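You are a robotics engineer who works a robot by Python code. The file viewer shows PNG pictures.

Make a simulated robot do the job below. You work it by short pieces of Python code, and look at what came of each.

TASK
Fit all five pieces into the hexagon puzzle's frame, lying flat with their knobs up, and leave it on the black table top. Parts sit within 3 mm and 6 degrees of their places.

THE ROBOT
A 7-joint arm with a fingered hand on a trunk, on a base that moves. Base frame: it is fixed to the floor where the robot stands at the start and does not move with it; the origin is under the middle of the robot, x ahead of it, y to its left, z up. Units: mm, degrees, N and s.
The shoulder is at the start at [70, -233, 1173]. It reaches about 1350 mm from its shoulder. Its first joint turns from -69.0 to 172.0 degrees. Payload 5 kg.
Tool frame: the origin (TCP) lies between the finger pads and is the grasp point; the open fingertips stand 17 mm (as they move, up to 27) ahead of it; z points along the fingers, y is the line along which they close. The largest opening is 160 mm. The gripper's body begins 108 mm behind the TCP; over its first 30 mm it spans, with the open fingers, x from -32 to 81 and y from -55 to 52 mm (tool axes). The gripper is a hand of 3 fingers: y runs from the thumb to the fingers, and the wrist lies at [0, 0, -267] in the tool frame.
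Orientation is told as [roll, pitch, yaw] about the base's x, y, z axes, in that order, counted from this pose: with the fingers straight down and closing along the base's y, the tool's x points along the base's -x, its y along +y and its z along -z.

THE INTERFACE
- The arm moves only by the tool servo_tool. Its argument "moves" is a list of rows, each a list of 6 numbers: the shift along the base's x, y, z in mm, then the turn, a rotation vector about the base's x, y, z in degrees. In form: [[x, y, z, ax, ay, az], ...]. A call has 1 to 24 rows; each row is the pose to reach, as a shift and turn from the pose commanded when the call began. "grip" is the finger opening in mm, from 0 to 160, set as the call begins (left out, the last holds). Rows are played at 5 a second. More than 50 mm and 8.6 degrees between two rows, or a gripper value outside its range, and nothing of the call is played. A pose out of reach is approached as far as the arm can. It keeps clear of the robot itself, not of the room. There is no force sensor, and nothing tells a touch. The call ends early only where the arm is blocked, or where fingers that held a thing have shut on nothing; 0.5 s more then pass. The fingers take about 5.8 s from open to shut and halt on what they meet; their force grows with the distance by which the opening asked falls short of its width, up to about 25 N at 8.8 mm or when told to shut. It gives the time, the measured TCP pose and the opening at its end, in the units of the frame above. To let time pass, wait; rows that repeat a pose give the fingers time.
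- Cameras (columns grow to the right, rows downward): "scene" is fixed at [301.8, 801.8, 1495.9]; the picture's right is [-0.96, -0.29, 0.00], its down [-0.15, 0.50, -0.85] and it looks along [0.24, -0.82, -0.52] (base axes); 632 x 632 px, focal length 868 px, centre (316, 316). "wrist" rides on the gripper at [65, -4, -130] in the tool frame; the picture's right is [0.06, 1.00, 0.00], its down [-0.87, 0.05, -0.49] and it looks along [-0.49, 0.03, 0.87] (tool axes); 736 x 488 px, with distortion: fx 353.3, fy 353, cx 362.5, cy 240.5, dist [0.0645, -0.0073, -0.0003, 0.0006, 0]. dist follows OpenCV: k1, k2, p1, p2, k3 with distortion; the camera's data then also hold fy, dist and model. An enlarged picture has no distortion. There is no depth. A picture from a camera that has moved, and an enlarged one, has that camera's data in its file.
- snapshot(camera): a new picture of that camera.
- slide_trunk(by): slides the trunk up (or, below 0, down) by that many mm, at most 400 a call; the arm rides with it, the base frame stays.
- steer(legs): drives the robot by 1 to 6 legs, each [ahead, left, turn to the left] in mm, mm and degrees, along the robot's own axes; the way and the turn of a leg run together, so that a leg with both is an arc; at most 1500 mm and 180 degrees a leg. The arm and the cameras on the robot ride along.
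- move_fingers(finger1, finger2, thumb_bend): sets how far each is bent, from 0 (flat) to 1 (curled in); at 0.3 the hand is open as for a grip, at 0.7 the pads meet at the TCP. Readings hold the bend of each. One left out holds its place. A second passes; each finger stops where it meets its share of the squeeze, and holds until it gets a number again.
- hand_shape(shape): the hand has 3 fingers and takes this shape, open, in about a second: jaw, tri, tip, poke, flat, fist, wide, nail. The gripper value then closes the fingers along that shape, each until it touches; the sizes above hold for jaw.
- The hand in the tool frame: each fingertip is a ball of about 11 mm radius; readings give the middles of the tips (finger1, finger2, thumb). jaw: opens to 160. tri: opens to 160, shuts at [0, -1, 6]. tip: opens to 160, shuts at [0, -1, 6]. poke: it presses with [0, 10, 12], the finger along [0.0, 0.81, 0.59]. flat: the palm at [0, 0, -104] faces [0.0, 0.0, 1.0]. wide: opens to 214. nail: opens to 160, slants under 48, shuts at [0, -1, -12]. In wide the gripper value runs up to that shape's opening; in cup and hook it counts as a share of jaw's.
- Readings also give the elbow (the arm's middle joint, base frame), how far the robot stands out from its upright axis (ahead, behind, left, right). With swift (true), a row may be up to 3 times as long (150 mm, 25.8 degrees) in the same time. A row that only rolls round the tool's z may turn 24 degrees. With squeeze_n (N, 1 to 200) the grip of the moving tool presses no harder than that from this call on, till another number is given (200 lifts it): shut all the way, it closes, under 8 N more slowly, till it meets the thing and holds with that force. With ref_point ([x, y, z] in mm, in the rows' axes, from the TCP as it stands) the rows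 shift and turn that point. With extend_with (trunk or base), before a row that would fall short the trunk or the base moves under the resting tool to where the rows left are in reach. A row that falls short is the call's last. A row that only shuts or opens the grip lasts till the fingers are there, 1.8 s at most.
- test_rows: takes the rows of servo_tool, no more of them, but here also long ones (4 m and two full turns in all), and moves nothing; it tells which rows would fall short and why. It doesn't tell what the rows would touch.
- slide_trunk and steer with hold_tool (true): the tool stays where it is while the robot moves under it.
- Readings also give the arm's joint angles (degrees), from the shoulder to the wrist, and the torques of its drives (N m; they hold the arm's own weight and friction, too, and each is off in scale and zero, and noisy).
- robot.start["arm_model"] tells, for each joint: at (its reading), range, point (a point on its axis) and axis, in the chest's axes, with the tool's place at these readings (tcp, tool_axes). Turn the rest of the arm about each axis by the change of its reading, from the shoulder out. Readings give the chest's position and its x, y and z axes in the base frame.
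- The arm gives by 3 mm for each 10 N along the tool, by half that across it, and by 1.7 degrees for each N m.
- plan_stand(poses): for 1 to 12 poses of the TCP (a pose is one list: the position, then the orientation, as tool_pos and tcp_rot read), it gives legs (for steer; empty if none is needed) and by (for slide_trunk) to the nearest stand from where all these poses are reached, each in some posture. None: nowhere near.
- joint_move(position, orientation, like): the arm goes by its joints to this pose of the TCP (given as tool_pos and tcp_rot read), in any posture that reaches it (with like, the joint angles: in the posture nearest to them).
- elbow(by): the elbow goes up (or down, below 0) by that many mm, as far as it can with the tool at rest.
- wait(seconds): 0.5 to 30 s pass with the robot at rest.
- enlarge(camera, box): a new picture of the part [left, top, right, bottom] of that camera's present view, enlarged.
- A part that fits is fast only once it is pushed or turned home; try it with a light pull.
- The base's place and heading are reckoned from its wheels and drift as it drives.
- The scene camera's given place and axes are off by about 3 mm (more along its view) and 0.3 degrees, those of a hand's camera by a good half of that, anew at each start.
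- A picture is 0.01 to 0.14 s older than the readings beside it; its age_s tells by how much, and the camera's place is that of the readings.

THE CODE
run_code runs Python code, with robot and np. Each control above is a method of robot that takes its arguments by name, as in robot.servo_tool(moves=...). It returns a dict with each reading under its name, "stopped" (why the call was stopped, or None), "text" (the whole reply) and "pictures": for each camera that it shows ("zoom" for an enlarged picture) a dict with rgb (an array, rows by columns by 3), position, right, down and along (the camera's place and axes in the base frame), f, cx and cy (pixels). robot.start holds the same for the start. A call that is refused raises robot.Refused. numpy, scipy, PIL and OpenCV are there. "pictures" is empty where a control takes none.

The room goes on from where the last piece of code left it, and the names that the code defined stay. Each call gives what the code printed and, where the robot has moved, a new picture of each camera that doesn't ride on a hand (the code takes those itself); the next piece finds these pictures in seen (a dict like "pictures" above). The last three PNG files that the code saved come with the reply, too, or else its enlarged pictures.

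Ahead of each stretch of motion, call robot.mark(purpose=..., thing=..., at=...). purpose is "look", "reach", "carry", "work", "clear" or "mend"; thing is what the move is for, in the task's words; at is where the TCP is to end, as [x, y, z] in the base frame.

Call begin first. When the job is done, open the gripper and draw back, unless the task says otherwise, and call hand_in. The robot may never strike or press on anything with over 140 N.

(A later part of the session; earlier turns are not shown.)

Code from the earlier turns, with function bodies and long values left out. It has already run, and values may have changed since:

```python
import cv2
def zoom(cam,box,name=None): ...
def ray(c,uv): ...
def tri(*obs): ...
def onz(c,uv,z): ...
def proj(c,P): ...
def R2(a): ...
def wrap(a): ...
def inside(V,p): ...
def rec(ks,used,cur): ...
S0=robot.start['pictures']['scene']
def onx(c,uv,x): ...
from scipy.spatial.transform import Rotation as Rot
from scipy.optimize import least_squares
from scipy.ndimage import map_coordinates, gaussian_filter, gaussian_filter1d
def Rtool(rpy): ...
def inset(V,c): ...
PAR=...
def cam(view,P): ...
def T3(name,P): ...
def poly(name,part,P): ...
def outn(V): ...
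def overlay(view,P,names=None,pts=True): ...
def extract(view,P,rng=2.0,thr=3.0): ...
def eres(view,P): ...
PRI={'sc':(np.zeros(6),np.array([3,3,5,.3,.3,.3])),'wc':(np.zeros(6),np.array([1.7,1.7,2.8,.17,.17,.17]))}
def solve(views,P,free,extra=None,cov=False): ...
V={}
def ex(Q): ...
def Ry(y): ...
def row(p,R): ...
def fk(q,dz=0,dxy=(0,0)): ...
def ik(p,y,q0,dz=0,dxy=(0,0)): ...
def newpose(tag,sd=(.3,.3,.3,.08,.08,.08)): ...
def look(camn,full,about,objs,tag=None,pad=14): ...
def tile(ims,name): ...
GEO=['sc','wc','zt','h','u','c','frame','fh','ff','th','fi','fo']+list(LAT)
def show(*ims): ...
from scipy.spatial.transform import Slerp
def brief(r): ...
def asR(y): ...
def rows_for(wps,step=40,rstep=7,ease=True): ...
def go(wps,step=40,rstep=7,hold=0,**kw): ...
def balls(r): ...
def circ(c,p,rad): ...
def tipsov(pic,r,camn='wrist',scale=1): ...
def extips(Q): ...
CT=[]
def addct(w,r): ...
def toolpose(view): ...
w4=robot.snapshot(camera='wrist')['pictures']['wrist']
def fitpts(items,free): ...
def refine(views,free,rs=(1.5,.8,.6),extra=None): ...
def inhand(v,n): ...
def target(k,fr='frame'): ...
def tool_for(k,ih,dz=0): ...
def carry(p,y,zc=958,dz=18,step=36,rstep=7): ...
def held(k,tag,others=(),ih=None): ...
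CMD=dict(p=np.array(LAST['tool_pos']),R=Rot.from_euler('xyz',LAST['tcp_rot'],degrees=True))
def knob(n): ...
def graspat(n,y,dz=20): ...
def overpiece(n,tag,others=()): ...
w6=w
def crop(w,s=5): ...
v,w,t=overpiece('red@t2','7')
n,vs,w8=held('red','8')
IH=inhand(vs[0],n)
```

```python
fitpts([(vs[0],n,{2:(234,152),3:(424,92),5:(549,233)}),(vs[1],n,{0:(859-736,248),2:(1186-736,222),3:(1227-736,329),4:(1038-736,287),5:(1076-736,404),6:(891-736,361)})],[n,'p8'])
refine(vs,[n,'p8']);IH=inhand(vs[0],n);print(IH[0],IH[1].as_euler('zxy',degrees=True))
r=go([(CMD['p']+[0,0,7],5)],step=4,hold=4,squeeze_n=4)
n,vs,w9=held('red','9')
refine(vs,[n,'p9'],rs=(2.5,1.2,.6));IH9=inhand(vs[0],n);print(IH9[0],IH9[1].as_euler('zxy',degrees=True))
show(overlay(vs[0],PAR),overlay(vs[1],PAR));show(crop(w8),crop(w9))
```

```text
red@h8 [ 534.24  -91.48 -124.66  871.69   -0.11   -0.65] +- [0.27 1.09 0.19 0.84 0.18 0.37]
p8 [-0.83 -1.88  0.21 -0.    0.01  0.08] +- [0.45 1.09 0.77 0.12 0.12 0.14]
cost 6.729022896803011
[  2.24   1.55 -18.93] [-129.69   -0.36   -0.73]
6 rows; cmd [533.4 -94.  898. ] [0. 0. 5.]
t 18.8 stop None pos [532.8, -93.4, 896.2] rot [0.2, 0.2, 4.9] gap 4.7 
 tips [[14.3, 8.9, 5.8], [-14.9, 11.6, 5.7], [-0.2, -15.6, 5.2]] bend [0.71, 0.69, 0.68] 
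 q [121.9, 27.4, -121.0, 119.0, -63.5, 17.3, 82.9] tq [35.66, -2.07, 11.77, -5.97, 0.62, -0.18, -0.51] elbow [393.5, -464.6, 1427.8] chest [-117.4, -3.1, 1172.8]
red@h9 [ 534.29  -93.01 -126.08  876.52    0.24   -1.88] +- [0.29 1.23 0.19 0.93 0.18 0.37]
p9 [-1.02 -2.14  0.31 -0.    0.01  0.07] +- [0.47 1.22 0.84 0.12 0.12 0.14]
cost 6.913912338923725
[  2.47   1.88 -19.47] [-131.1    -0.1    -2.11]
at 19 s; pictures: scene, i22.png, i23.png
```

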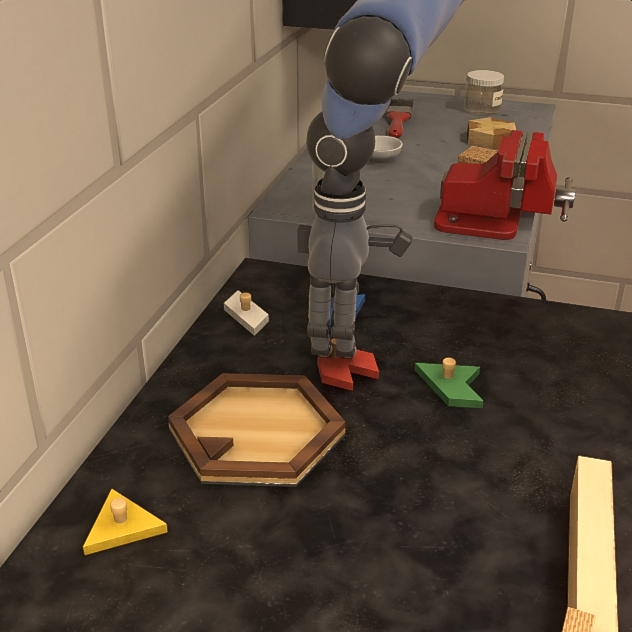

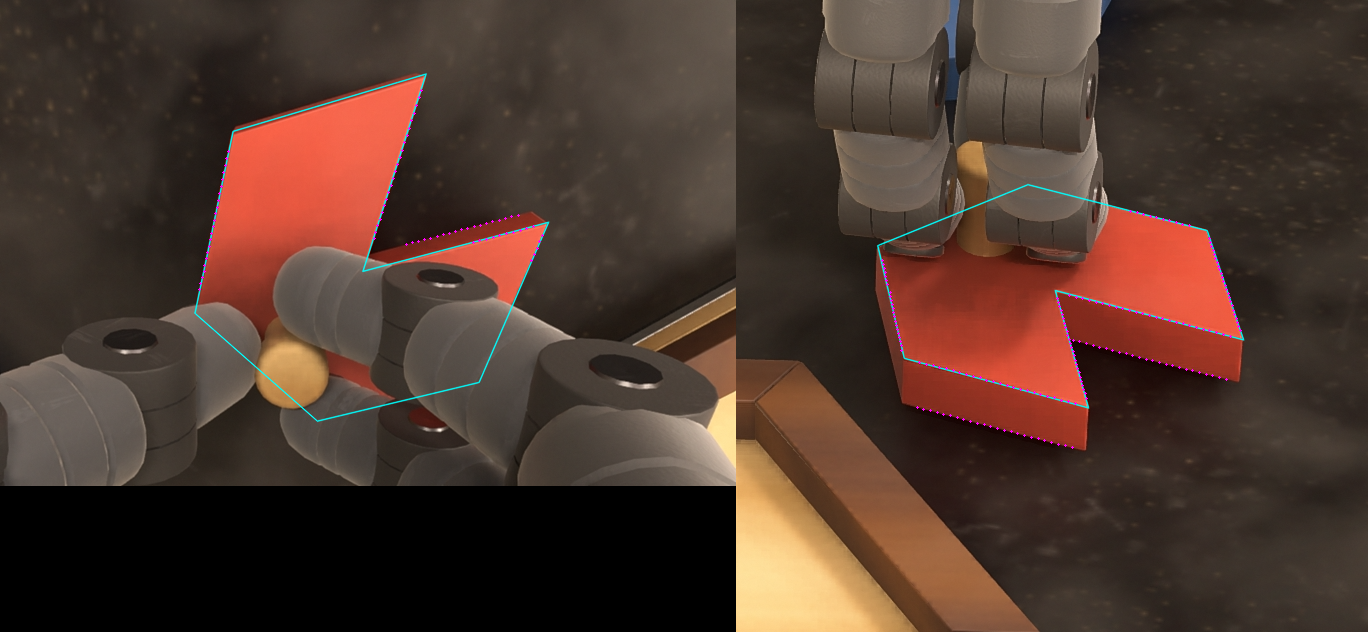

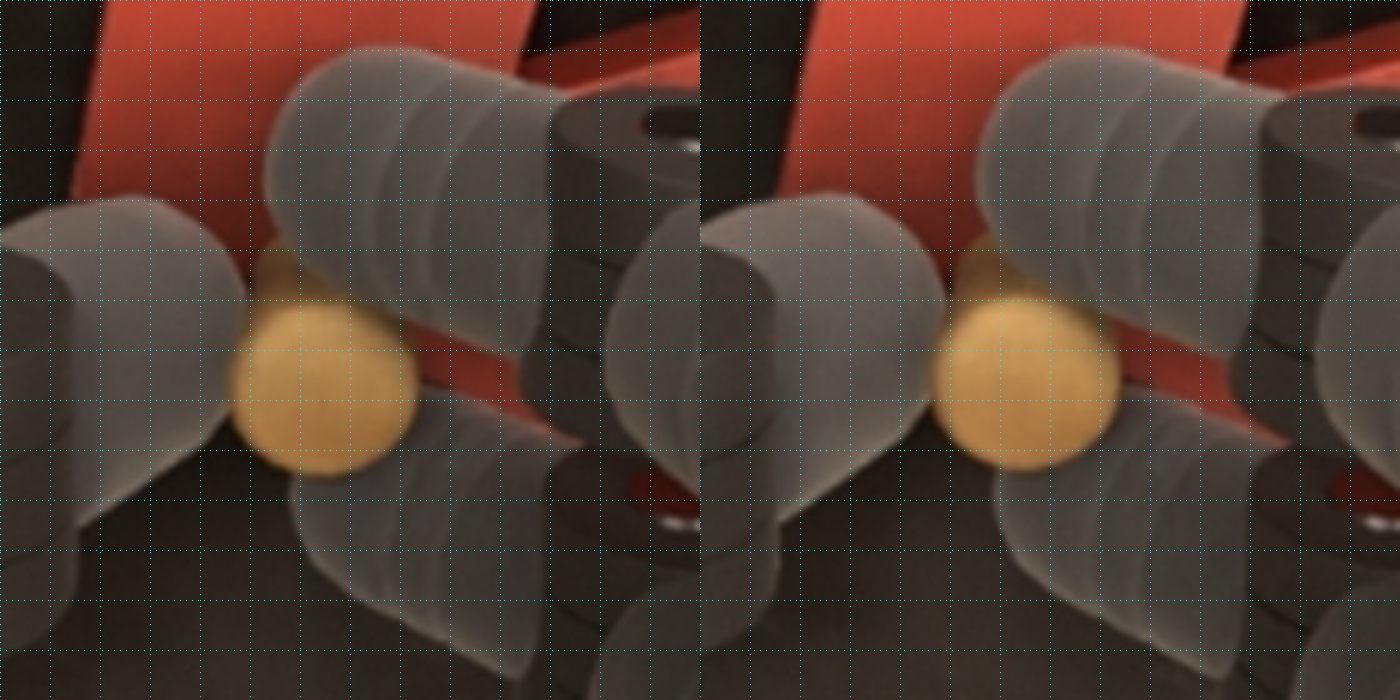

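```python
IH=IH9
brief(robot.wait(seconds=3))
n,vs,w10=held('red','10')
refine(vs,[n,'p10'],rs=(2.5,1.2,.6));IH10=inhand(vs[0],n);print(IH10[0],IH10[1].as_euler('zxy',degrees=True))
show(overlay(vs[0],PAR),overlay(vs[1],PAR));show(crop(w9),crop(w10))
```

```text
t 21.8 stop None pos [532.8, -93.4, 896.2] rot [0.2, 0.2, 4.9] gap 4.7 
 tips [[14.3, 8.9, 5.8], [-14.9, 11.6, 5.7], [-0.2, -15.6, 5.2]] bend [0.71, 0.69, 0.68] 
 q [121.9, 27.4, -121.0, 119.0, -63.5, 17.3, 82.9] tq [35.26, -3.91, 11.3, -6.61, 0.5, -0.25, -0.49] elbow [393.5, -464.6, 1427.8] chest [-117.4, -3.1, 1172.8]
red@h10 [ 534.25  -92.81 -126.08  876.53    0.31   -1.79] +- [0.31 1.39 0.2  1.02 0.18 0.38]
p10 [-1.07 -1.99  0.53 -0.    0.01  0.08] +- [0.49 1.36 0.97 0.12 0.12 0.15]
cost 6.194615594143723
[  2.5    1.94 -19.62] [-131.11   -0.03   -2.03]
at 22 s; pictures: scene, i24.png, i25.png
```

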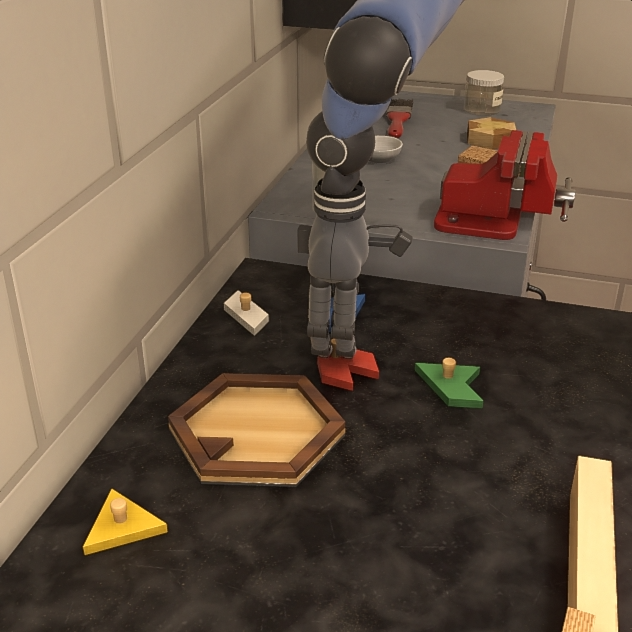

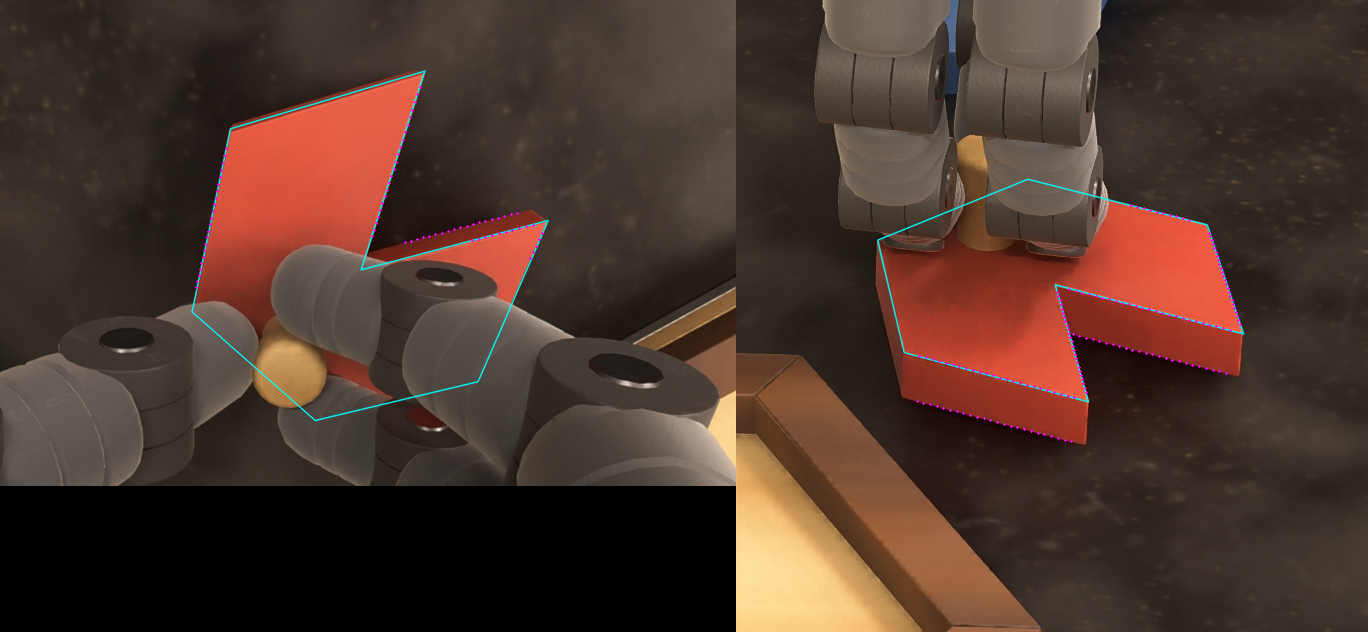

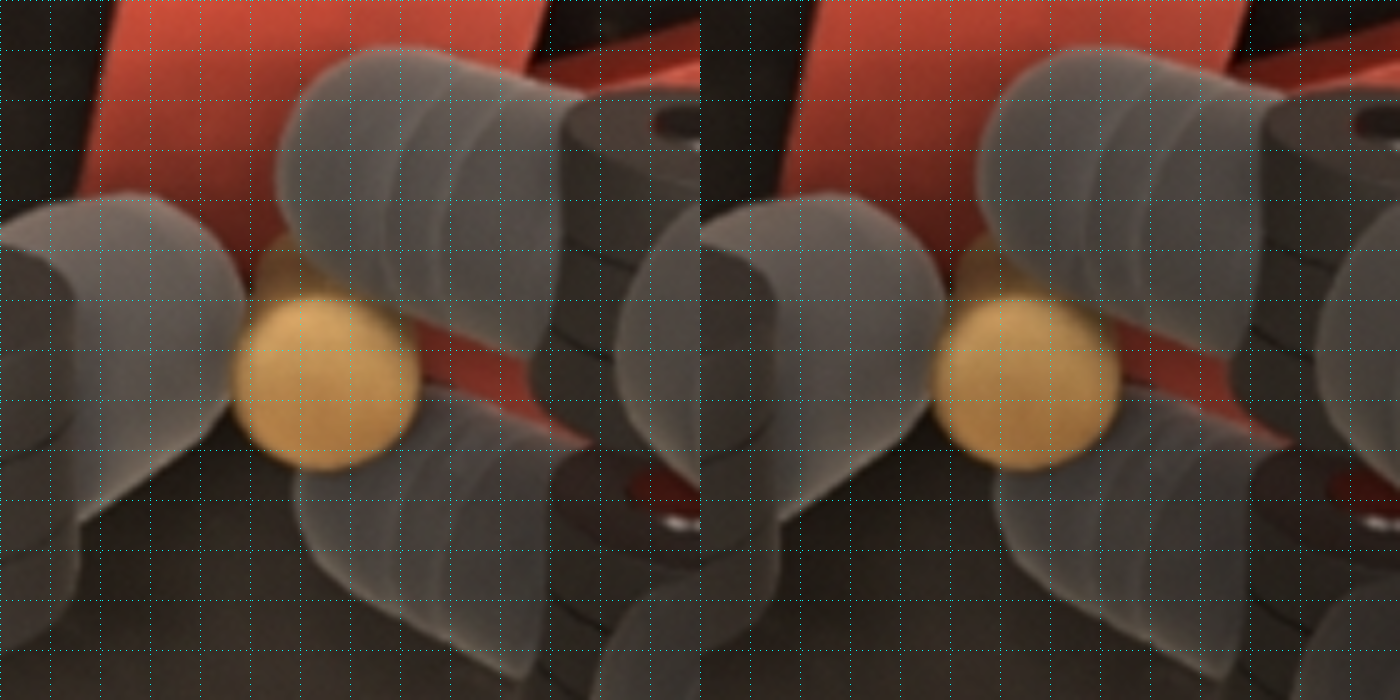

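```python
IH=IH10
def tool_for(k,ih,dxy=(0,0),fr='frame'):
    p,th=target(k,fr);R=Ry(th)*ih[1].inv();return p+[dxy[0],dxy[1],0]-R.apply(ih[0]),R
p,Rg=tool_for('red',IH);print(p,Rg.as_euler('xyz',degrees=True))
robot.mark(purpose='carry',thing='red puzzle piece',at=p.tolist())
def mixer(p,Rg):
    a=CMD['p'].copy();sl=Slerp([0,1],Rot.concatenate([CMD['R'],Rg]))
    return lambda f,z,fr=None:(np.r_[a[:2]+f*(p-a)[:2],z],sl(f if fr is None else fr))
mix=mixer(p,Rg)
r=go([mix(0.02,912,.15),mix(.15,924,.45)],step=12,rstep=3)
w11=robot.snapshot(camera='wrist')['pictures']['wrist'];show(crop(w10),crop(w11))
```

```text
[649.88  67.28 903.24] [ 0.03  2.03 25.01]
5 rows; cmd [550.87 -69.81 924.  ] [-0.08  0.91 14.  ]
t 23.1 stop None pos [550.8, -67.6, 923.4] rot [-0.1, 1.0, 13.8] gap 4.7 
 tips [[14.3, 8.9, 5.8], [-14.9, 11.6, 5.7], [-0.2, -15.6, 5.2]] bend [0.71, 0.69, 0.68] 
 q [123.6, 24.2, -120.6, 115.2, -63.7, 21.7, 73.6] tq [35.55, -0.76, 12.78, -5.44, 0.41, -0.12, -0.28] elbow [395.6, -433.1, 1446.2] chest [-117.4, -3.0, 1171.7]
at 23 s; pictures: scene, i26.png
```

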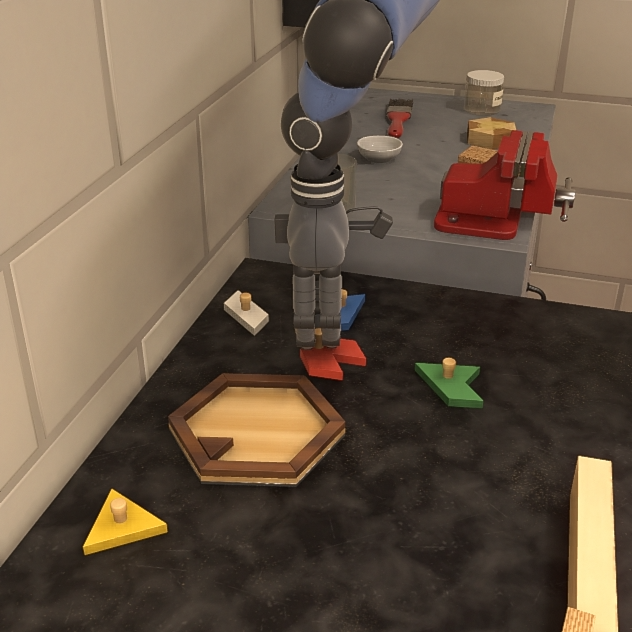

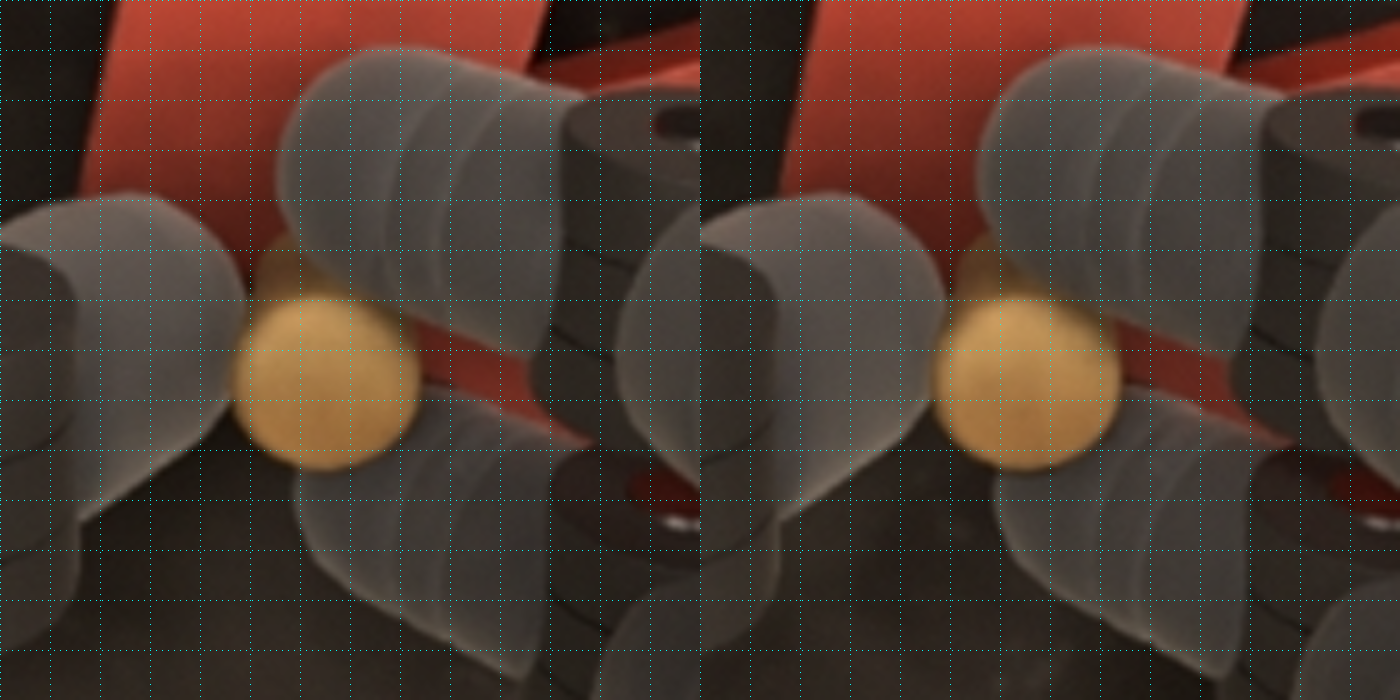

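```python
r=go([mix(.85,924,.95),mix(1,p[2]+16)],step=20,rstep=3,hold=1)
def err(n,fr='frame'):
    k=n.split('@')[0];p,th=target(k,fr);q=PAR[n]
    if len(q)==3: e=np.r_[q[:2]-p[:2],wrap(q[2]-th)];print('ERR',n,e);return e
    e=np.r_[q[:2]-p[:2],q[3]-p[2],wrap(q[2]-th),q[4:]];print('ERR',n,'xyz',e[:3],'yaw',round(e[3],2),'tilt',e[4:]);return e
n,vs,w12=held('red','12',['frame'])
refine(vs,[n,'p12'],rs=(2.5,1.2,.6));IH=inhand(vs[0],n);print(IH[0],IH[1].as_euler('zxy',degrees=True));err(n)
show(overlay(vs[0],PAR),overlay(vs[1],PAR));show(overlay(vs[2],PAR),w12['rgb'])
```

```text
10 rows; cmd [649.88  67.28 919.24] [ 0.03  2.03 25.01]
t 25.4 stop None pos [649.7, 68.8, 917.9] rot [0.2, 2.1, 24.7] gap 4.7 
 tips [[14.3, 8.9, 5.8], [-14.9, 11.6, 5.7], [-0.2, -15.6, 5.2]] bend [0.71, 0.69, 0.68] 
 q [119.4, 7.9, -120.8, 93.2, -63.2, 29.3, 58.7] tq [40.79, 6.56, 12.79, -8.1, 0.57, 0.01, -0.54] elbow [445.1, -279.6, 1432.2] chest [-116.7, -1.6, 1172.0]
red@h12 [ 648.8    71.11 -105.85  900.36   -0.96   -1.18] +- [0.09 0.13 0.15 0.25 0.15 0.33]
p12 [ 0.53 -1.55 -0.18  0.03  0.05  0.02] +- [0.36 0.36 0.13 0.1  0.11 0.06]
cost 33.46312052175288
[  2.72   2.23 -17.77] [-130.66   -1.65   -2.81]
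ERR red@h12 xyz [-1.89  1.3  16.8 ] yaw 0.25 tilt [-0.96 -1.18]
at 25 s; pictures: scene, i27.png, i28.png
```

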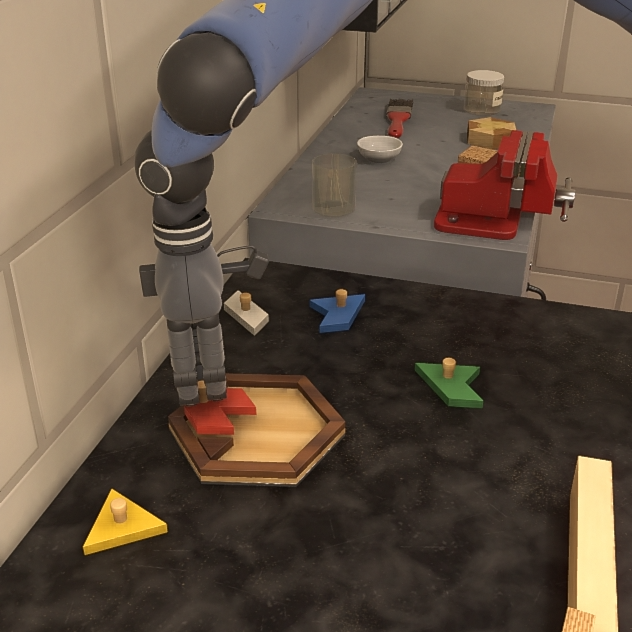

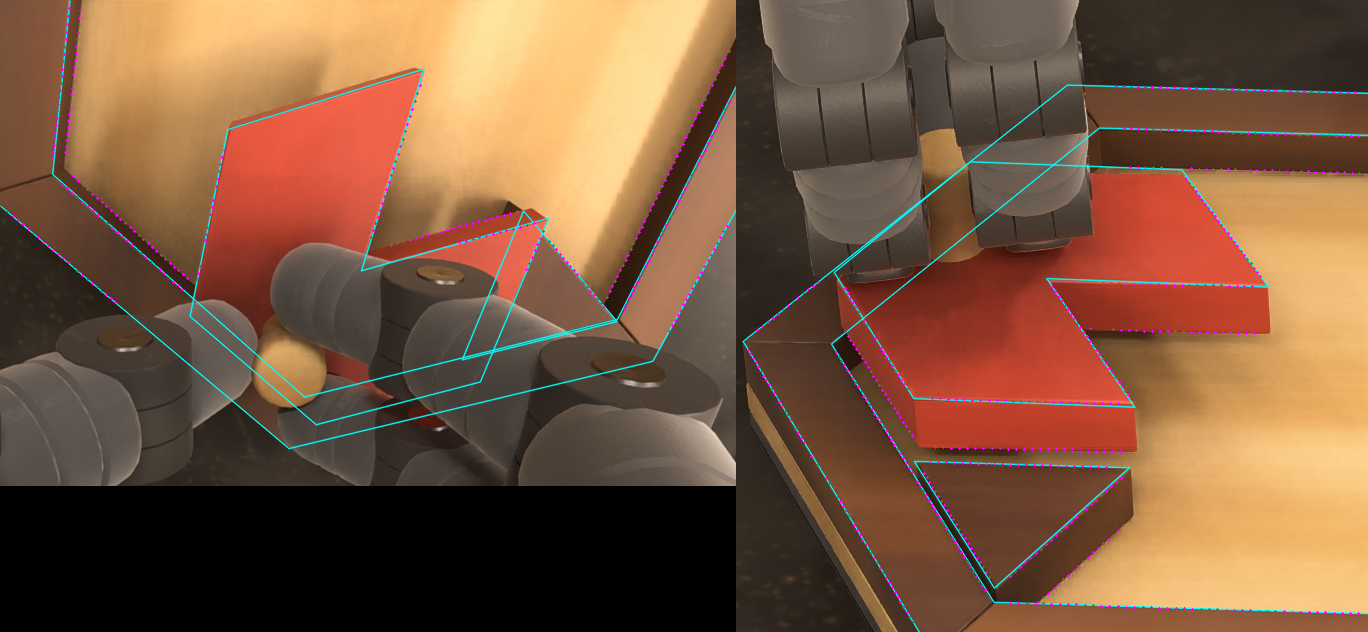

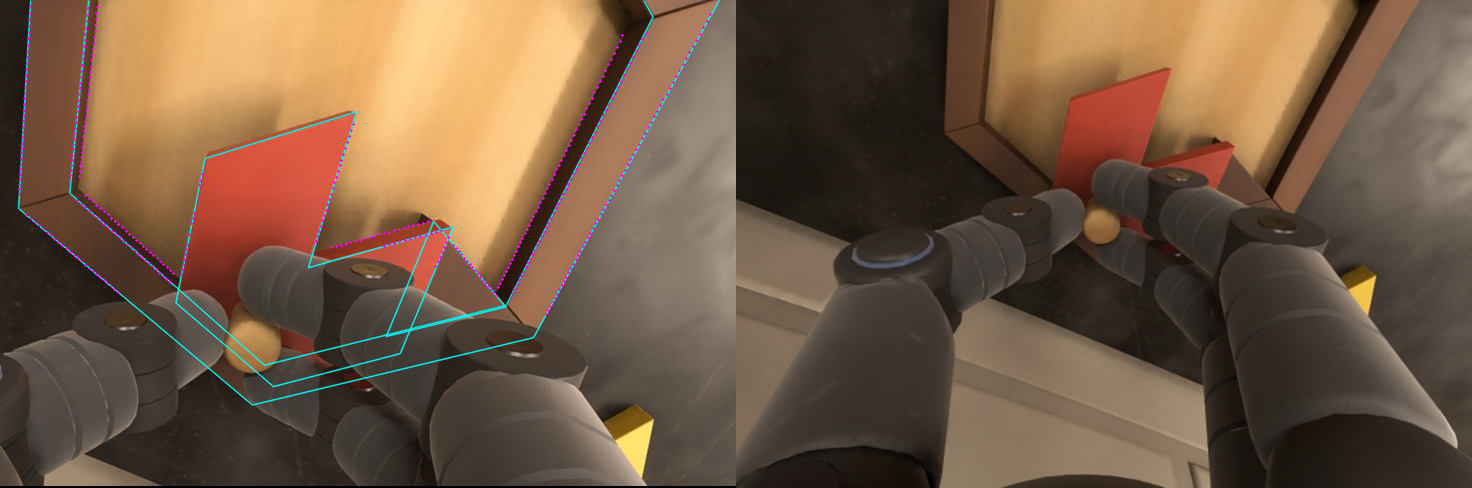

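```python
import time
PAR['fs']=np.zeros(2);PRI['fs']=(np.zeros(2),np.array([.3,.3]))
_cam=cam
def cam(view,P):
    o=_cam(view,P);return o
def inset2(V,c):
    d=np.roll(V,-1,0)-V;d=d/np.linalg.norm(d,axis=1)[:,None]
    s=np.sign(np.sum(V[:,0]*np.roll(V[:,1],-1)-V[:,1]*np.roll(V[:,0],-1)))
    n=s*np.stack([-d[:,1],d[:,0]],1);m=np.roll(n,1,0);cm=np.roll(c,1);det=n[:,0]*m[:,1]-n[:,1]*m[:,0]
    return V+np.stack([(c*m[:,1]-cm*n[:,1])/det,(cm*n[:,0]-c*m[:,0])/det],1)
def report(views):
    for v in views:
        c=cam(v,PAR);print(v['cam'],v.get('pose'))
        for e,d in zip(v['E'],eres(v,PAR)):
            Vv=poly(e['n'],e['part'],PAR);a,b=Vv[e['i']],Vv[(e['i']+1)%len(Vv)];N=np.r_[outn(Vv)[e['i']],0]
            sg=-np.sign(np.cross(a-c['position'],b-a)@N)
            print('  ',e['n'],e['part'],e['i'],'face %.2f n %d outward %.2f slope %.2f'%(e['face'],len(d),sg*d.mean(),sg*(d[-3:].mean()-d[:3].mean())))
report(vs)
for i,v in enumerate(vs): V['h12_%d'%i]=v
t0=time.time()
poses=sorted({v['pose'] for v in V.values() if v.get('pose')});names=sorted({n for v in V.values() for n in v['objs'] if '@' in n})
print(solve(list(V.values()),PAR,GEO+poses+names,extips,cov=True),time.time()-t0)
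err('red@h12');report(vs[:2])
```

```text
wrist p12
   red@h12 top 1 face -0.04 n 15 outward 0.01 slope -0.04
   red@h12 top 3 face -0.19 n 22 outward 0.09 slope -0.34
   red@h12 top 4 face 0.32 n 12 outward -0.13 slope -0.28
   red@h12 top 5 face -0.43 n 7 outward -0.01 slope -0.10
   red@h12 bot 4 face 0.30 n 21 outward 0.23 slope -0.43
   frame out 1 face -0.68 n 20 outward -0.00 slope -0.06
   frame out 5 face -0.43 n 23 outward -0.01 slope 0.05
   frame in 1 face 0.60 n 35 outward 0.29 slope -0.10
   frame in 4 face 0.27 n 22 outward 0.12 slope 0.29
   frame in 5 face 0.34 n 26 outward 0.11 slope -0.10
   frame floor 1 face 0.56 n 42 outward 0.00 slope -0.00
   frame floor 4 face 0.25 n 22 outward -0.06 slope -0.01
   frame floor 5 face 0.32 n 26 outward 0.08 slope -0.00
   frame tri 0 face -0.09 n 16 outward -0.00 slope -0.07
scene None
   red@h12 top 1 face -1.37 n 5 outward 0.17 slope 0.04
   red@h12 top 2 face -0.51 n 24 outward -0.19 slope 0.32
   red@h12 top 3 face 1.30 n 20 outward 0.29 slope 0.44
   red@h12 top 4 face -0.45 n 25 outward 0.11 slope 0.29
   red@h12 top 5 face 1.24 n 24 outward -0.27 slope 0.36
   red@h12 top 6 face 0.39 n 19 outward 0.05 slope -0.15
   red@h12 bot 3 face 1.28 n 20 outward 0.35 slope 0.30
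   red@h12 bot 5 face 1.22 n 24 outward -0.09 slope 0.56
   red@h12 bot 6 face 0.39 n 24 outward -0.00 slope 0.27
   frame out 0 face 0.35 n 51 outward 0.03 slope 0.03
   frame out 4 face -1.41 n 34 outward -0.04 slope -0.02
   frame out 5 face -0.92 n 13 outward -0.02 slope -0.05
   frame in 0 face -0.37 n 52 outward 0.12 slope 0.10
   frame in 1 face -1.15 n 43 outward 0.09 slope -0.03
   frame in 4 face 1.39 n 33 outward -0.20 slope 0.31
   frame floor 4 face 1.37 n 24 outward -0.17 slope -0.03
   frame tri 0 face 0.78 n 23 outward 0.41 slope -0.05
   frame tri 1 face 0.38 n 23 outward -0.35 slope -0.01
   frame tri 2 face -1.21 n 23 outward -0.11 slope 0.00
   frame trib 0 face 0.76 n 18 outward 0.15 slope -0.05
wrist p12
   red@h12 top 1 face -0.04 n 14 outward 0.01 slope -0.00
   red@h12 top 3 face -0.19 n 22 outward 0.04 slope -0.24
   red@h12 top 4 face 0.32 n 12 outward -0.06 slope -0.27
   red@h12 top 5 face -0.43 n 7 outward -0.06 slope -0.12
   red@h12 bot 4 face 0.30 n 21 outward 0.28 slope -0.42
   frame out 1 face -0.68 n 60 outward -0.08 slope -0.12
   frame out 4 face -0.35 n 34 outward -0.03 slope 0.03
   frame out 5 face -0.43 n 25 outward 0.00 slope 0.10
   frame in 1 face 0.60 n 53 outward 0.22 slope 0.02
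   frame in 4 face 0.27 n 31 outward 0.08 slope 0.29
   frame in 5 face 0.34 n 26 outward 0.07 slope -0.11
   frame floor 1 face 0.56 n 53 outward -0.04 slope -0.11
   frame floor 4 face 0.25 n 32 outward -0.02 slope 0.04
   frame floor 5 face 0.32 n 26 outward 0.09 slope -0.00
   frame tri 0 face -0.09 n 17 outward 0.01 slope 0.03
sc [ 2.42 -2.31 -5.51  0.19  0.21 -0.04] +- [1.89 1.06 2.24 0.03 0.1  0.06]
wc [ 2.09  0.98 -1.09 -0.22  0.01 -0.15] +- [0.4  0.56 0.99 0.09 0.09 0.11]
zt [860.52] +- [1.11]
h [11.35] +- [0.07]
u [42.11] +- [0.1]
c [0.5] +- [0.03]
frame [585.55  68.28  13.98] +- [0.86 0.64 0.12]
fh [21.72] +- [0.14]
ff [12.17] +- [0.16]
th [23.81] +- [0.15]
fi [84.63] +- [0.2]
fo [101.68] +- [0.23]
yellow [666.54 246.95 158.48] +- [1.06 0.98 0.14]
white [ 690.32 -177.11  141.15] +- [1.09 0.7  0.17]
blue [ 563.96 -224.58 -152.05] +- [0.95 0.62 0.15]
red [ 410.89 -265.02 -140.41] +- [0.88 0.66 0.16]
green [ 390.23  -95.9  -169.6 ] +- [0.75 0.56 0.17]
p0 [-4.16 -0.58  0.19 -0.05 -0.17 -0.13] +- [1.17 0.74 0.47 0.08 0.17 0.07]
p1 [ 0.1   0.49 -1.43 -0.08 -0.06 -0.1 ] +- [0.56 0.62 0.51 0.08 0.09 0.07]
p12 [ 0.82 -0.69 -0.08 -0.02  0.03  0.01] +- [0.67 0.63 0.36 0.1  0.11 0.08]
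p2 [ 1.18  0.23  0.32  0.03 -0.02  0.04] +- [0.59 0.55 0.38 0.09 0.09 0.08]
p3 [-0.47  0.42  0.12  0.05  0.02  0.03] +- [0.57 0.56 0.4  0.13 0.12 0.11]
p4 [-0.26 -0.04 -0.19  0.02  0.01  0.04] +- [0.54 0.63 0.51 0.12 0.11 0.12]
p5 [-0.58  0.06 -0.1   0.01  0.07  0.06] +- [0.67 0.58 0.37 0.1  0.12 0.1 ]
p6 [ 0.2  -0.36  0.13  0.   -0.02 -0.03] +- [0.53 0.53 0.43 0.11 0.11 0.11]
p7 [-0.13 -1.05  0.3  -0.01 -0.    0.  ] +- [0.49 0.52 0.43 0.12 0.11 0.11]
red@h12 [ 648.87   71.56 -105.74  900.82   -0.94   -0.99] +- [0.95 0.7  0.19 1.1  0.15 0.34]
red@h4 [ 412.28 -265.4  -142.64  872.35   -0.35   -0.04] +- [0.89 0.78 0.21 1.14 0.2  0.32]
red@t2 [ 533.17  -91.39 -119.07] +- [0.82 0.53 0.17]
102.60573430417642 11.880474090576172
ERR red@h12 xyz [-1.64  1.33 16.79] yaw 0.28 tilt [-0.94 -0.99]
wrist p12
   red@h12 top 1 face -0.04 n 15 outward -0.00 slope -0.04
   red@h12 top 3 face -0.19 n 22 outward 0.03 slope -0.32
   red@h12 top 4 face 0.32 n 12 outward -0.12 slope -0.27
   red@h12 top 5 face -0.43 n 7 outward 0.03 slope -0.09
   red@h12 bot 4 face 0.30 n 21 outward 0.19 slope -0.41
   frame out 1 face -0.68 n 20 outward 0.01 slope -0.07
   frame out 5 face -0.43 n 23 outward -0.01 slope 0.03
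   frame in 1 face 0.60 n 35 outward 0.23 slope -0.12
   frame in 4 face 0.27 n 22 outward 0.07 slope 0.27
   frame in 5 face 0.34 n 26 outward 0.04 slope -0.12
   frame floor 1 face 0.56 n 42 outward 0.01 slope -0.03
   frame floor 4 face 0.25 n 22 outward -0.08 slope -0.03
   frame floor 5 face 0.32 n 26 outward 0.05 slope -0.03
   frame tri 0 face -0.09 n 16 outward -0.01 slope -0.06
scene None
   red@h12 top 1 face -1.37 n 5 outward 0.17 slope 0.03
   red@h12 top 2 face -0.51 n 24 outward -0.12 slope 0.28
   red@h12 top 3 face 1.30 n 20 outward 0.32 slope 0.37
   red@h12 top 4 face -0.45 n 25 outward 0.05 slope 0.24
   red@h12 top 5 face 1.24 n 24 outward -0.18 slope 0.27
   red@h12 top 6 face 0.39 n 19 outward 0.01 slope -0.18
   red@h12 bot 3 face 1.28 n 20 outward 0.33 slope 0.23
   red@h12 bot 5 face 1.22 n 24 outward -0.05 slope 0.47
   red@h12 bot 6 face 0.39 n 24 outward -0.03 slope 0.23
   frame out 0 face 0.35 n 51 outward 0.04 slope 0.00
   frame out 4 face -1.41 n 34 outward -0.02 slope -0.02
   frame out 5 face -0.92 n 13 outward -0.01 slope -0.05
   frame in 0 face -0.37 n 52 outward 0.05 slope 0.08
   frame in 1 face -1.15 n 43 outward 0.04 slope -0.04
   frame in 4 face 1.39 n 33 outward -0.22 slope 0.30
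   frame floor 4 face 1.37 n 24 outward -0.09 slope -0.04
   frame tri 0 face 0.78 n 23 outward 0.22 slope -0.05
   frame tri 1 face 0.38 n 23 outward -0.27 slope 0.00
   frame tri 2 face -1.21 n 23 outward -0.09 slope 0.01
   frame trib 0 face 0.76 n 18 outward 0.01 slope -0.05
at 25 s; pictures: none, as the robot has not moved
```

```python
for i in range(3): V.pop('h12_%d'%i)
ztop=PAR['zt'][0]+PAR['h'][0]
n,vs,w13=held('red','13',['frame']);CT.pop()
print(w12['position'],w13['position'])
refine(vs,[n,'p13'],rs=(2.,1.,.6));IH=inhand(vs[0],n);print(IH[0],IH[1].as_euler('zxy',degrees=True));err(n)
report(vs[:2])
Q=dict(PAR);solve([vs[1]],Q,[n],cov=True)
Q=dict(PAR);solve([vs[0],vs[2]],Q,[n,'p13'],cov=True)
```

```text
[ 594.    40.3 1050.8] [ 594.    40.3 1050.8]
red@h13 [ 648.85   71.55 -105.74  900.82   -0.95   -1.  ] +- [0.09 0.13 0.14 0.25 0.15 0.33]
p13 [ 0.78 -0.75 -0.09 -0.01  0.03  0.  ] +- [0.35 0.34 0.12 0.09 0.1  0.06]
cost 27.24014569790446
[  2.36   2.14 -17.41] [-130.54   -1.53   -2.65]
ERR red@h13 xyz [-1.67  1.32 16.79] yaw 0.28 tilt [-0.95 -1.  ]
wrist p13
   red@h13 top 1 face -0.04 n 16 outward 0.01 slope -0.00
   red@h13 top 3 face -0.19 n 22 outward 0.01 slope -0.31
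   red@h13 top 4 face 0.32 n 12 outward -0.13 slope -0.28
   red@h13 top 5 face -0.43 n 7 outward 0.02 slope -0.09
   red@h13 bot 4 face 0.30 n 21 outward 0.18 slope -0.41
   frame out 1 face -0.68 n 21 outward 0.02 slope -0.08
   frame out 5 face -0.43 n 23 outward -0.01 slope -0.00
   frame in 1 face 0.60 n 35 outward 0.23 slope -0.11
   frame in 4 face 0.27 n 21 outward 0.07 slope 0.27
   frame in 5 face 0.34 n 26 outward 0.04 slope -0.14
   frame floor 1 face 0.56 n 42 outward 0.02 slope -0.04
   frame floor 4 face 0.25 n 22 outward -0.07 slope -0.03
   frame floor 5 face 0.32 n 26 outward 0.07 slope 0.00
   frame tri 0 face -0.09 n 16 outward -0.01 slope -0.08
scene None
   red@h13 top 1 face -1.37 n 5 outward 0.17 slope 0.02
   red@h13 top 2 face -0.51 n 24 outward -0.12 slope 0.32
   red@h13 top 3 face 1.30 n 20 outward 0.29 slope 0.39
   red@h13 top 4 face -0.45 n 25 outward 0.05 slope 0.24
   red@h13 top 5 face 1.24 n 24 outward -0.22 slope 0.33
   red@h13 top 6 face 0.39 n 20 outward 0.01 slope -0.18
   red@h13 bot 3 face 1.28 n 22 outward 0.33 slope 0.33
   red@h13 bot 5 face 1.22 n 24 outward -0.07 slope 0.49
   red@h13 bot 6 face 0.39 n 24 outward -0.03 slope 0.22
   frame out 0 face 0.35 n 52 outward 0.04 slope -0.02
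   frame out 4 face -1.41 n 33 outward -0.01 slope -0.03
   frame out 5 face -0.92 n 13 outward -0.01 slope -0.06
   frame in 0 face -0.37 n 52 outward 0.04 slope 0.06
   frame in 1 face -1.15 n 42 outward 0.03 slope -0.06
   frame in 4 face 1.39 n 31 outward -0.22 slope 0.32
   frame floor 4 face 1.36 n 23 outward -0.10 slope -0.05
   frame tri 0 face 0.78 n 23 outward 0.24 slope 0.03
   frame tri 1 face 0.38 n 23 outward -0.28 slope -0.04
   frame tri 2 face -1.21 n 23 outward -0.08 slope 0.02
   frame trib 0 face 0.76 n 18 outward 0.02 slope -0.03
red@h13 [ 648.01   74.02 -105.24  903.13   -0.75   -1.83] +- [1.13 2.62 0.25 2.31 0.27 0.46]
red@h13 [ 648.75   71.34 -106.16  898.66   -0.12    0.82] +- [0.22 0.2  0.27 0.81 0.67 0.93]
p13 [ 0.73 -0.64 -0.07 -0.04  0.02 -0.01] +- [0.35 0.38 0.13 0.11 0.1  0.06]
at 25 s; pictures: 091_zoom.png, 092_zoom.png, 093_zoom.png
```

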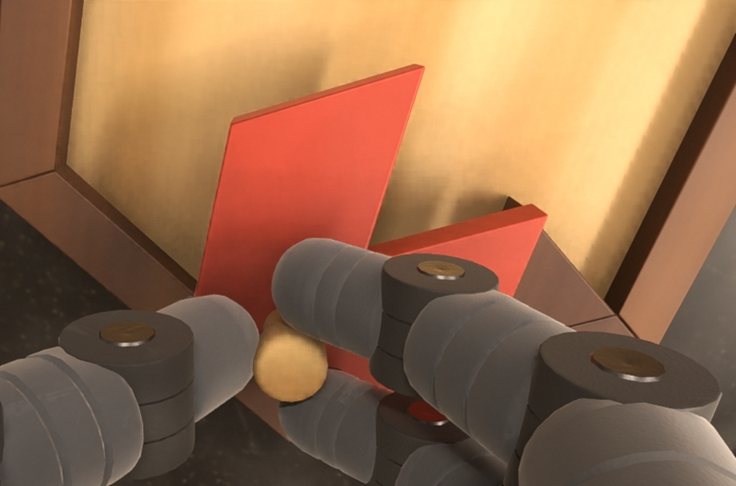

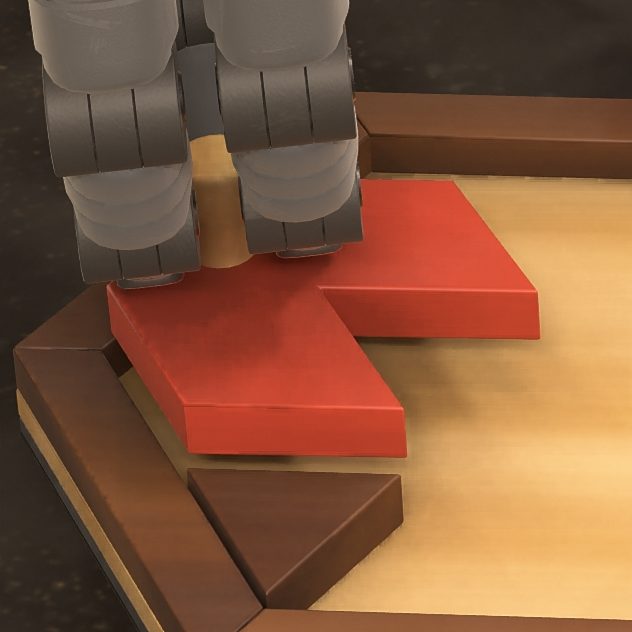

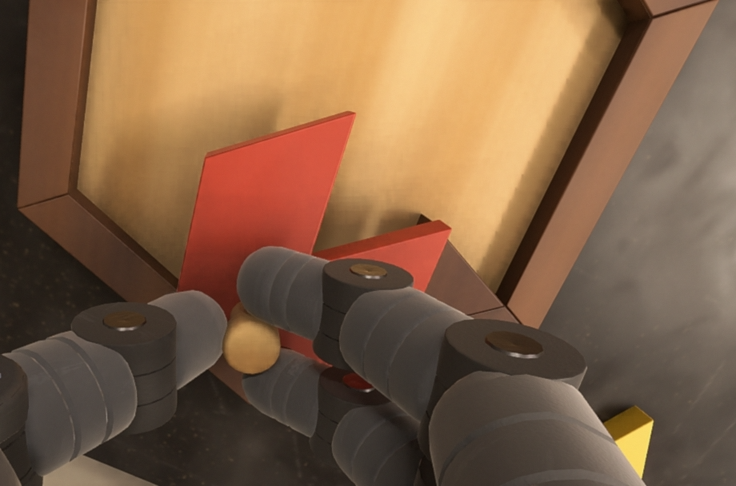

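```python
def member(k,c):
    r,g,b=c[...,0]+1,c[...,1]+1,c[...,2]+1
    return {'red':lambda:g/r<.46,'green':lambda:g>1.08*r,'blue':lambda:b>1.05*r,'yellow':lambda:(b/g<.47)&(g/r>.66),'white':lambda:(b/r>.6)&(r>115)}[k]()
def extract(view,P,rng=2.0,thr=3.0):
    c=cam(view,P);im=gaussian_filter(view['c']['rgb'].astype(float),(1,1,0));H,Wd=im.shape[:2];o=c['position'];E=[]
    pcs=[n for n in view['objs'] if not n.startswith('frame')]
    pr=[(poly(n,'top',P),P['h'][0],None) for n in pcs]
    for n in view['objs']:
        if n.startswith('frame'): pr+=[(poly(n,'tri',P),12,None),(poly(n,'out',P),12,poly(n,'in',P))]
    def occl(X):
        bad=np.zeros(len(X),bool);D=o-X
        for n in pcs:
            R,t=T3(n,P)
            for dz in (0.5,6,12,18,22):
                s=(t[2]+dz-X[:,2])/D[:,2];Y=X+D*s[:,None];bad|=(s>0)&(np.linalg.norm(Y[:,:2]-t[:2],axis=1)<11)
        for V,h,hole in pr:
            for f in (0,.25,.5,.75,1):
                z=V[:,2].mean()-f*h;ok=z>X[:,2]+1.5
                if not ok.any(): continue
                Y=X+D*((z-X[:,2])/D[:,2])[:,None]
                for i in np.where(ok&~bad)[0]:
                    pt=(float(Y[i,0]),float(Y[i,1]))
                    if cv2.pointPolygonTest(np.float32(V[:,:2]),pt,True)>(-1.5 if z>X[i,2]+14 else 0) and (hole is None or cv2.pointPolygonTest(np.float32(hole[:,:2]),pt,True)<0): bad[i]=True
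        for (p,r) in view.get('balls',[]):
            Dn=D/np.linalg.norm(D,axis=1)[:,None];bad|=np.linalg.norm(np.cross(p-X,Dn),axis=1)<r
        return bad
    for n in view['objs']:
        k=n.split('@')[0]
        for part in (('out','in','floor','tri','trib') if k=='frame' else ('top','bot')):
            V=poly(n,part,P);N=outn(V)*(-1 if part in('in','floor') else 1)
            for i in range(len(V)):
                if (n,part,i) in view.get('skip',()) or (n,part) in view.get('skip',()): continue
                a,b=V[i],V[(i+1)%len(V)];m=(a+b)/2
                face=N[i]@(o-m)[:2]/(o-m)[2]
                if part in('floor','trib') and face<0.2: continue
                if part=='bot' and face<0.06: continue
                if part in('top','out','in','tri') and -0.01<face<0.2: continue
                L=np.linalg.norm(b-a);X=a+np.outer(np.arange(2.5,L-2.5,1.5)/L,b-a);X=X[~occl(X)]
                if len(X)<4: continue
                uv=proj(c,X)-.5;t=proj(c,X+(b-a)/L)-.5-uv;t/=np.linalg.norm(t,axis=1)[:,None];nn=np.stack([-t[:,1],t[:,0]],1)
                nn*=np.sign(((proj(c,X+np.r_[N[i],0])-.5-uv)*nn).sum(1))[:,None]
                sc=c['f']/((m-o)@c['along']);r=rng;sil=k!='frame' and (part=='bot' or face<0)
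                if face>0 and not sil: r=min(rng,0.5*11*face/np.hypot(1,face))
                r=max(3,r*sc)+3;s=np.arange(-r,r+.01,.25)
                ok=(uv[:,0]>r+3)&(uv[:,0]<Wd-r-3)&(uv[:,1]>r+3)&(uv[:,1]<H-r-3)
                if ok.sum()<4: continue
                uv,t,nn=uv[ok],t[ok],nn[ok];prof=0
                for dt in (-2,-1,0,1,2):
                    Q=uv[:,None]+s[None,:,None]*nn[:,None]+dt*t[:,None]
                    prof=prof+np.stack([map_coordinates(im[...,ch],[Q[...,1],Q[...,0]],order=1,mode='nearest') for ch in range(3)],-1)/5
                g=np.linalg.norm(gaussian_filter1d(prof,2,axis=1,order=1,mode='nearest'),axis=2)*4
                pk=(g>=np.roll(g,1,1))&(g>=np.roll(g,-1,1));pk[:,:12]=False;pk[:,-12:]=False
                if k!='frame':
                    mb=member(k,prof);pk&=np.roll(mb,11,1)
                    if sil and k not in('yellow',): pk&=~np.roll(mb,-11,1)
                else:
                    for kk in {p.split('@')[0] for p in pcs}&{'red','green','blue'}:
                        mb=member(kk,prof);pk&=~np.roll(mb,11,1)&~np.roll(mb,-11,1)
                g=g*pk;j=g.argmax(1);ok=g.max(1)>thr
                if ok.sum()<4: continue
                off=s[j][ok];x=np.arange(len(j))[ok];best=None
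                for _ in range(40):
                    p,q=np.random.choice(len(x),2,replace=False);l=off[p]+(off[q]-off[p])*(x-x[p])/(x[q]-x[p]);inl=np.abs(off-l)<0.7
                    if best is None or inl.sum()>best.sum(): best=inl
                if best.sum()<max(4,0.45*len(j)): continue
                E.append(dict(n=n,part=part,i=i,uv=(uv+s[j][:,None]*nn)[ok][best],face=face))
    view['E']=E;c0=view['c']
    for e in E: e['xy']=(e['uv']+.5-[c0['cx'],c0['cy']])/c0['f']
def solve(views,P,free,extra=None,cov=False):
    x0=np.concatenate([P[k] for k in free]);ix=np.cumsum([0]+[len(P[k]) for k in free])
    def un(x):
        Q=dict(P);Q.update({k:x[a:b] for k,a,b in zip(free,ix,ix[1:])});return Q
    def f(x):
        Q=un(x);r=[(x-x0)*.02]
        for v in views:
            for e,d in zip(v.get('E',[]),eres(v,Q) if 'E' in v else []):
                sg=0.12 if (e['face']<0 and e['part']!='floor') else 0.17 if e['part']=='bot' else 0.25
                r.append(d/sg/np.sqrt(max(len(d),16)/2))
        for k in free:
            if k in PRI: r.append((Q[k]-PRI[k][0])/PRI[k][1])
        if extra: r.append(extra(Q))
        return np.concatenate(r)
    s=least_squares(f,x0,loss='soft_l1',f_scale=0.7,x_scale='jac',max_nfev=40);P.update({k:v.copy() for k,v in un(s.x).items()})
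    if cov:
        sd=np.sqrt(np.diag(np.linalg.pinv(s.jac.T@s.jac)))
        for k,a,b in zip(free,ix,ix[1:]): print(k,P[k],'+-',sd[a:b])
    return s.cost
refine(vs,[n,'p13'],rs=(2.,1.,.6))
for i,v in enumerate(vs): V['h13_%d'%i]=v
def bundle():
    for v in V.values(): extract(v,PAR,.8)
    poses=sorted({v['pose'] for v in V.values() if v.get('pose')});names=sorted({n for v in V.values() for n in v['objs'] if '@' in n})
    print(solve(list(V.values()),PAR,GEO+poses+names,extips,cov=True))
bundle();ztop=PAR['zt'][0]+PAR['h'][0]
IH=inhand(vs[0],n);print(IH[0],IH[1].as_euler('zxy',degrees=True));e=err(n);report(vs[:2])
show(overlay(vs[0],PAR),overlay(vs[1],PAR))
```

```text
red@h13 [ 648.59   71.19 -106.09  899.22    0.2     0.39] +- [0.08 0.13 0.13 0.24 0.15 0.31]
p13 [ 0.64 -1.03 -0.17  0.01  0.01 -0.02] +- [0.33 0.36 0.13 0.1  0.1  0.06]
cost 19.122331762809587
sc [ 2.24 -2.55 -7.24  0.18  0.2  -0.04] +- [2.08 1.15 2.56 0.03 0.11 0.07]
wc [ 1.87  0.77 -1.13 -0.28  0.06 -0.12] +- [0.45 0.6  1.1  0.1  0.1  0.12]
zt [860.36] +- [1.22]
h [11.31] +- [0.08]
u [42.17] +- [0.12]
c [0.53] +- [0.03]
frame [585.84  68.67  14.  ] +- [0.97 0.66 0.13]
fh [21.68] +- [0.13]
ff [12.1] +- [0.15]
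th [23.79] +- [0.15]
fi [84.79] +- [0.23]
fo [101.89] +- [0.27]
yellow [667.09 247.52 158.51] +- [1.21 1.06 0.15]
white [ 690.82 -176.99  141.21] +- [1.21 0.77 0.16]
blue [ 564.42 -224.42 -152.09] +- [1.06 0.71 0.15]
red [ 410.98 -264.99 -140.45] +- [0.97 0.76 0.17]
green [ 390.27  -95.69 -169.58] +- [0.82 0.61 0.17]
p0 [-4.13 -0.45  0.61 -0.06 -0.19 -0.12] +- [1.38 0.75 0.6  0.09 0.2  0.07]
p1 [-0.12  0.02 -0.91 -0.03 -0.05 -0.02] +- [0.59 0.55 0.6  0.08 0.1  0.07]
p13 [ 1.1  -0.57 -0.05 -0.01  0.03  0.01] +- [0.78 0.65 0.37 0.1  0.11 0.08]
p2 [ 1.14  0.27  0.27  0.01 -0.01  0.05] +- [0.66 0.62 0.41 0.1  0.09 0.08]
p3 [-0.45  0.45 -0.03  0.04  0.02  0.02] +- [0.63 0.66 0.42 0.14 0.12 0.11]
p4 [-0.25  0.12 -0.25  0.02  0.01  0.01] +- [0.6  0.67 0.57 0.12 0.12 0.12]
p5 [-0.41  0.12 -0.05  0.01  0.08  0.04] +- [0.75 0.58 0.39 0.11 0.15 0.1 ]
p6 [ 0.37 -0.33 -0.02  0.01 -0.03 -0.03] +- [0.59 0.56 0.44 0.11 0.12 0.12]
p7 [ 0.08 -0.94  0.09 -0.01 -0.01 -0.  ] +- [0.51 0.54 0.46 0.12 0.11 0.11]
red@h13 [ 649.06   71.56 -106.08  899.08    0.13    0.5 ] +- [1.07 0.73 0.18 1.21 0.15 0.32]
red@h4 [ 412.34 -265.24 -142.71  872.2    -0.34    0.08] +- [0.97 0.84 0.25 1.25 0.22 0.35]
red@t2 [ 533.42  -91.22 -119.08] +- [0.91 0.58 0.19]
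89.48036082590303
[  2.27   2.03 -19.19] [-130.89    0.08   -1.74]
ERR red@h13 xyz [-1.83  0.92 15.31] yaw -0.08 tilt [0.13 0.5 ]
wrist p13
   red@h13 top 1 face -0.04 n 18 outward 0.01 slope 0.08
   red@h13 top 3 face -0.19 n 21 outward 0.07 slope -0.01
   red@h13 top 4 face 0.32 n 12 outward -0.09 slope -0.05
   red@h13 top 5 face -0.43 n 6 outward -0.05 slope 0.00
   red@h13 bot 4 face 0.30 n 21 outward 0.05 slope -0.03
   frame out 1 face -0.68 n 19 outward 0.01 slope -0.06
   frame out 5 face -0.43 n 27 outward -0.02 slope 0.03
   frame in 1 face 0.60 n 35 outward 0.21 slope -0.15
   frame in 4 face 0.27 n 22 outward 0.12 slope 0.27
   frame in 5 face 0.34 n 26 outward 0.04 slope -0.14
   frame floor 1 face 0.57 n 42 outward 0.01 slope -0.09
   frame floor 4 face 0.25 n 22 outward -0.04 slope -0.01
   frame floor 5 face 0.32 n 26 outward 0.08 slope 0.01
   frame tri 0 face -0.09 n 17 outward -0.02 slope -0.07
scene None
   red@h13 top 1 face -1.36 n 6 outward 0.01 slope 0.01
   red@h13 top 2 face -0.51 n 24 outward -0.06 slope 0.03
   red@h13 top 3 face 1.30 n 25 outward 0.08 slope 0.13
   red@h13 top 4 face -0.44 n 14 outward 0.00 slope 0.01
   red@h13 top 5 face 1.24 n 24 outward -0.06 slope -0.06
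   red@h13 top 6 face 0.39 n 21 outward -0.04 slope -0.33
   red@h13 bot 3 face 1.28 n 22 outward -0.02 slope 0.12
   red@h13 bot 5 face 1.22 n 24 outward -0.05 slope 0.10
   red@h13 bot 6 face 0.38 n 25 outward -0.02 slope 0.06
   frame out 0 face 0.35 n 53 outward 0.01 slope 0.03
   frame out 4 face -1.41 n 33 outward -0.01 slope -0.02
   frame out 5 face -0.92 n 14 outward 0.05 slope -0.04
   frame in 0 face -0.37 n 52 outward 0.04 slope 0.07
   frame in 1 face -1.15 n 41 outward -0.05 slope -0.03
   frame in 4 face 1.39 n 31 outward -0.19 slope 0.37
   frame floor 4 face 1.36 n 31 outward -0.07 slope -0.00
   frame tri 0 face 0.78 n 24 outward 0.16 slope -0.00
   frame tri 1 face 0.38 n 24 outward -0.22 slope -0.03
   frame tri 2 face -1.21 n 24 outward -0.02 slope -0.01
   frame trib 0 face 0.76 n 18 outward -0.07 slope -0.03
at 25 s; pictures: i29.png
```

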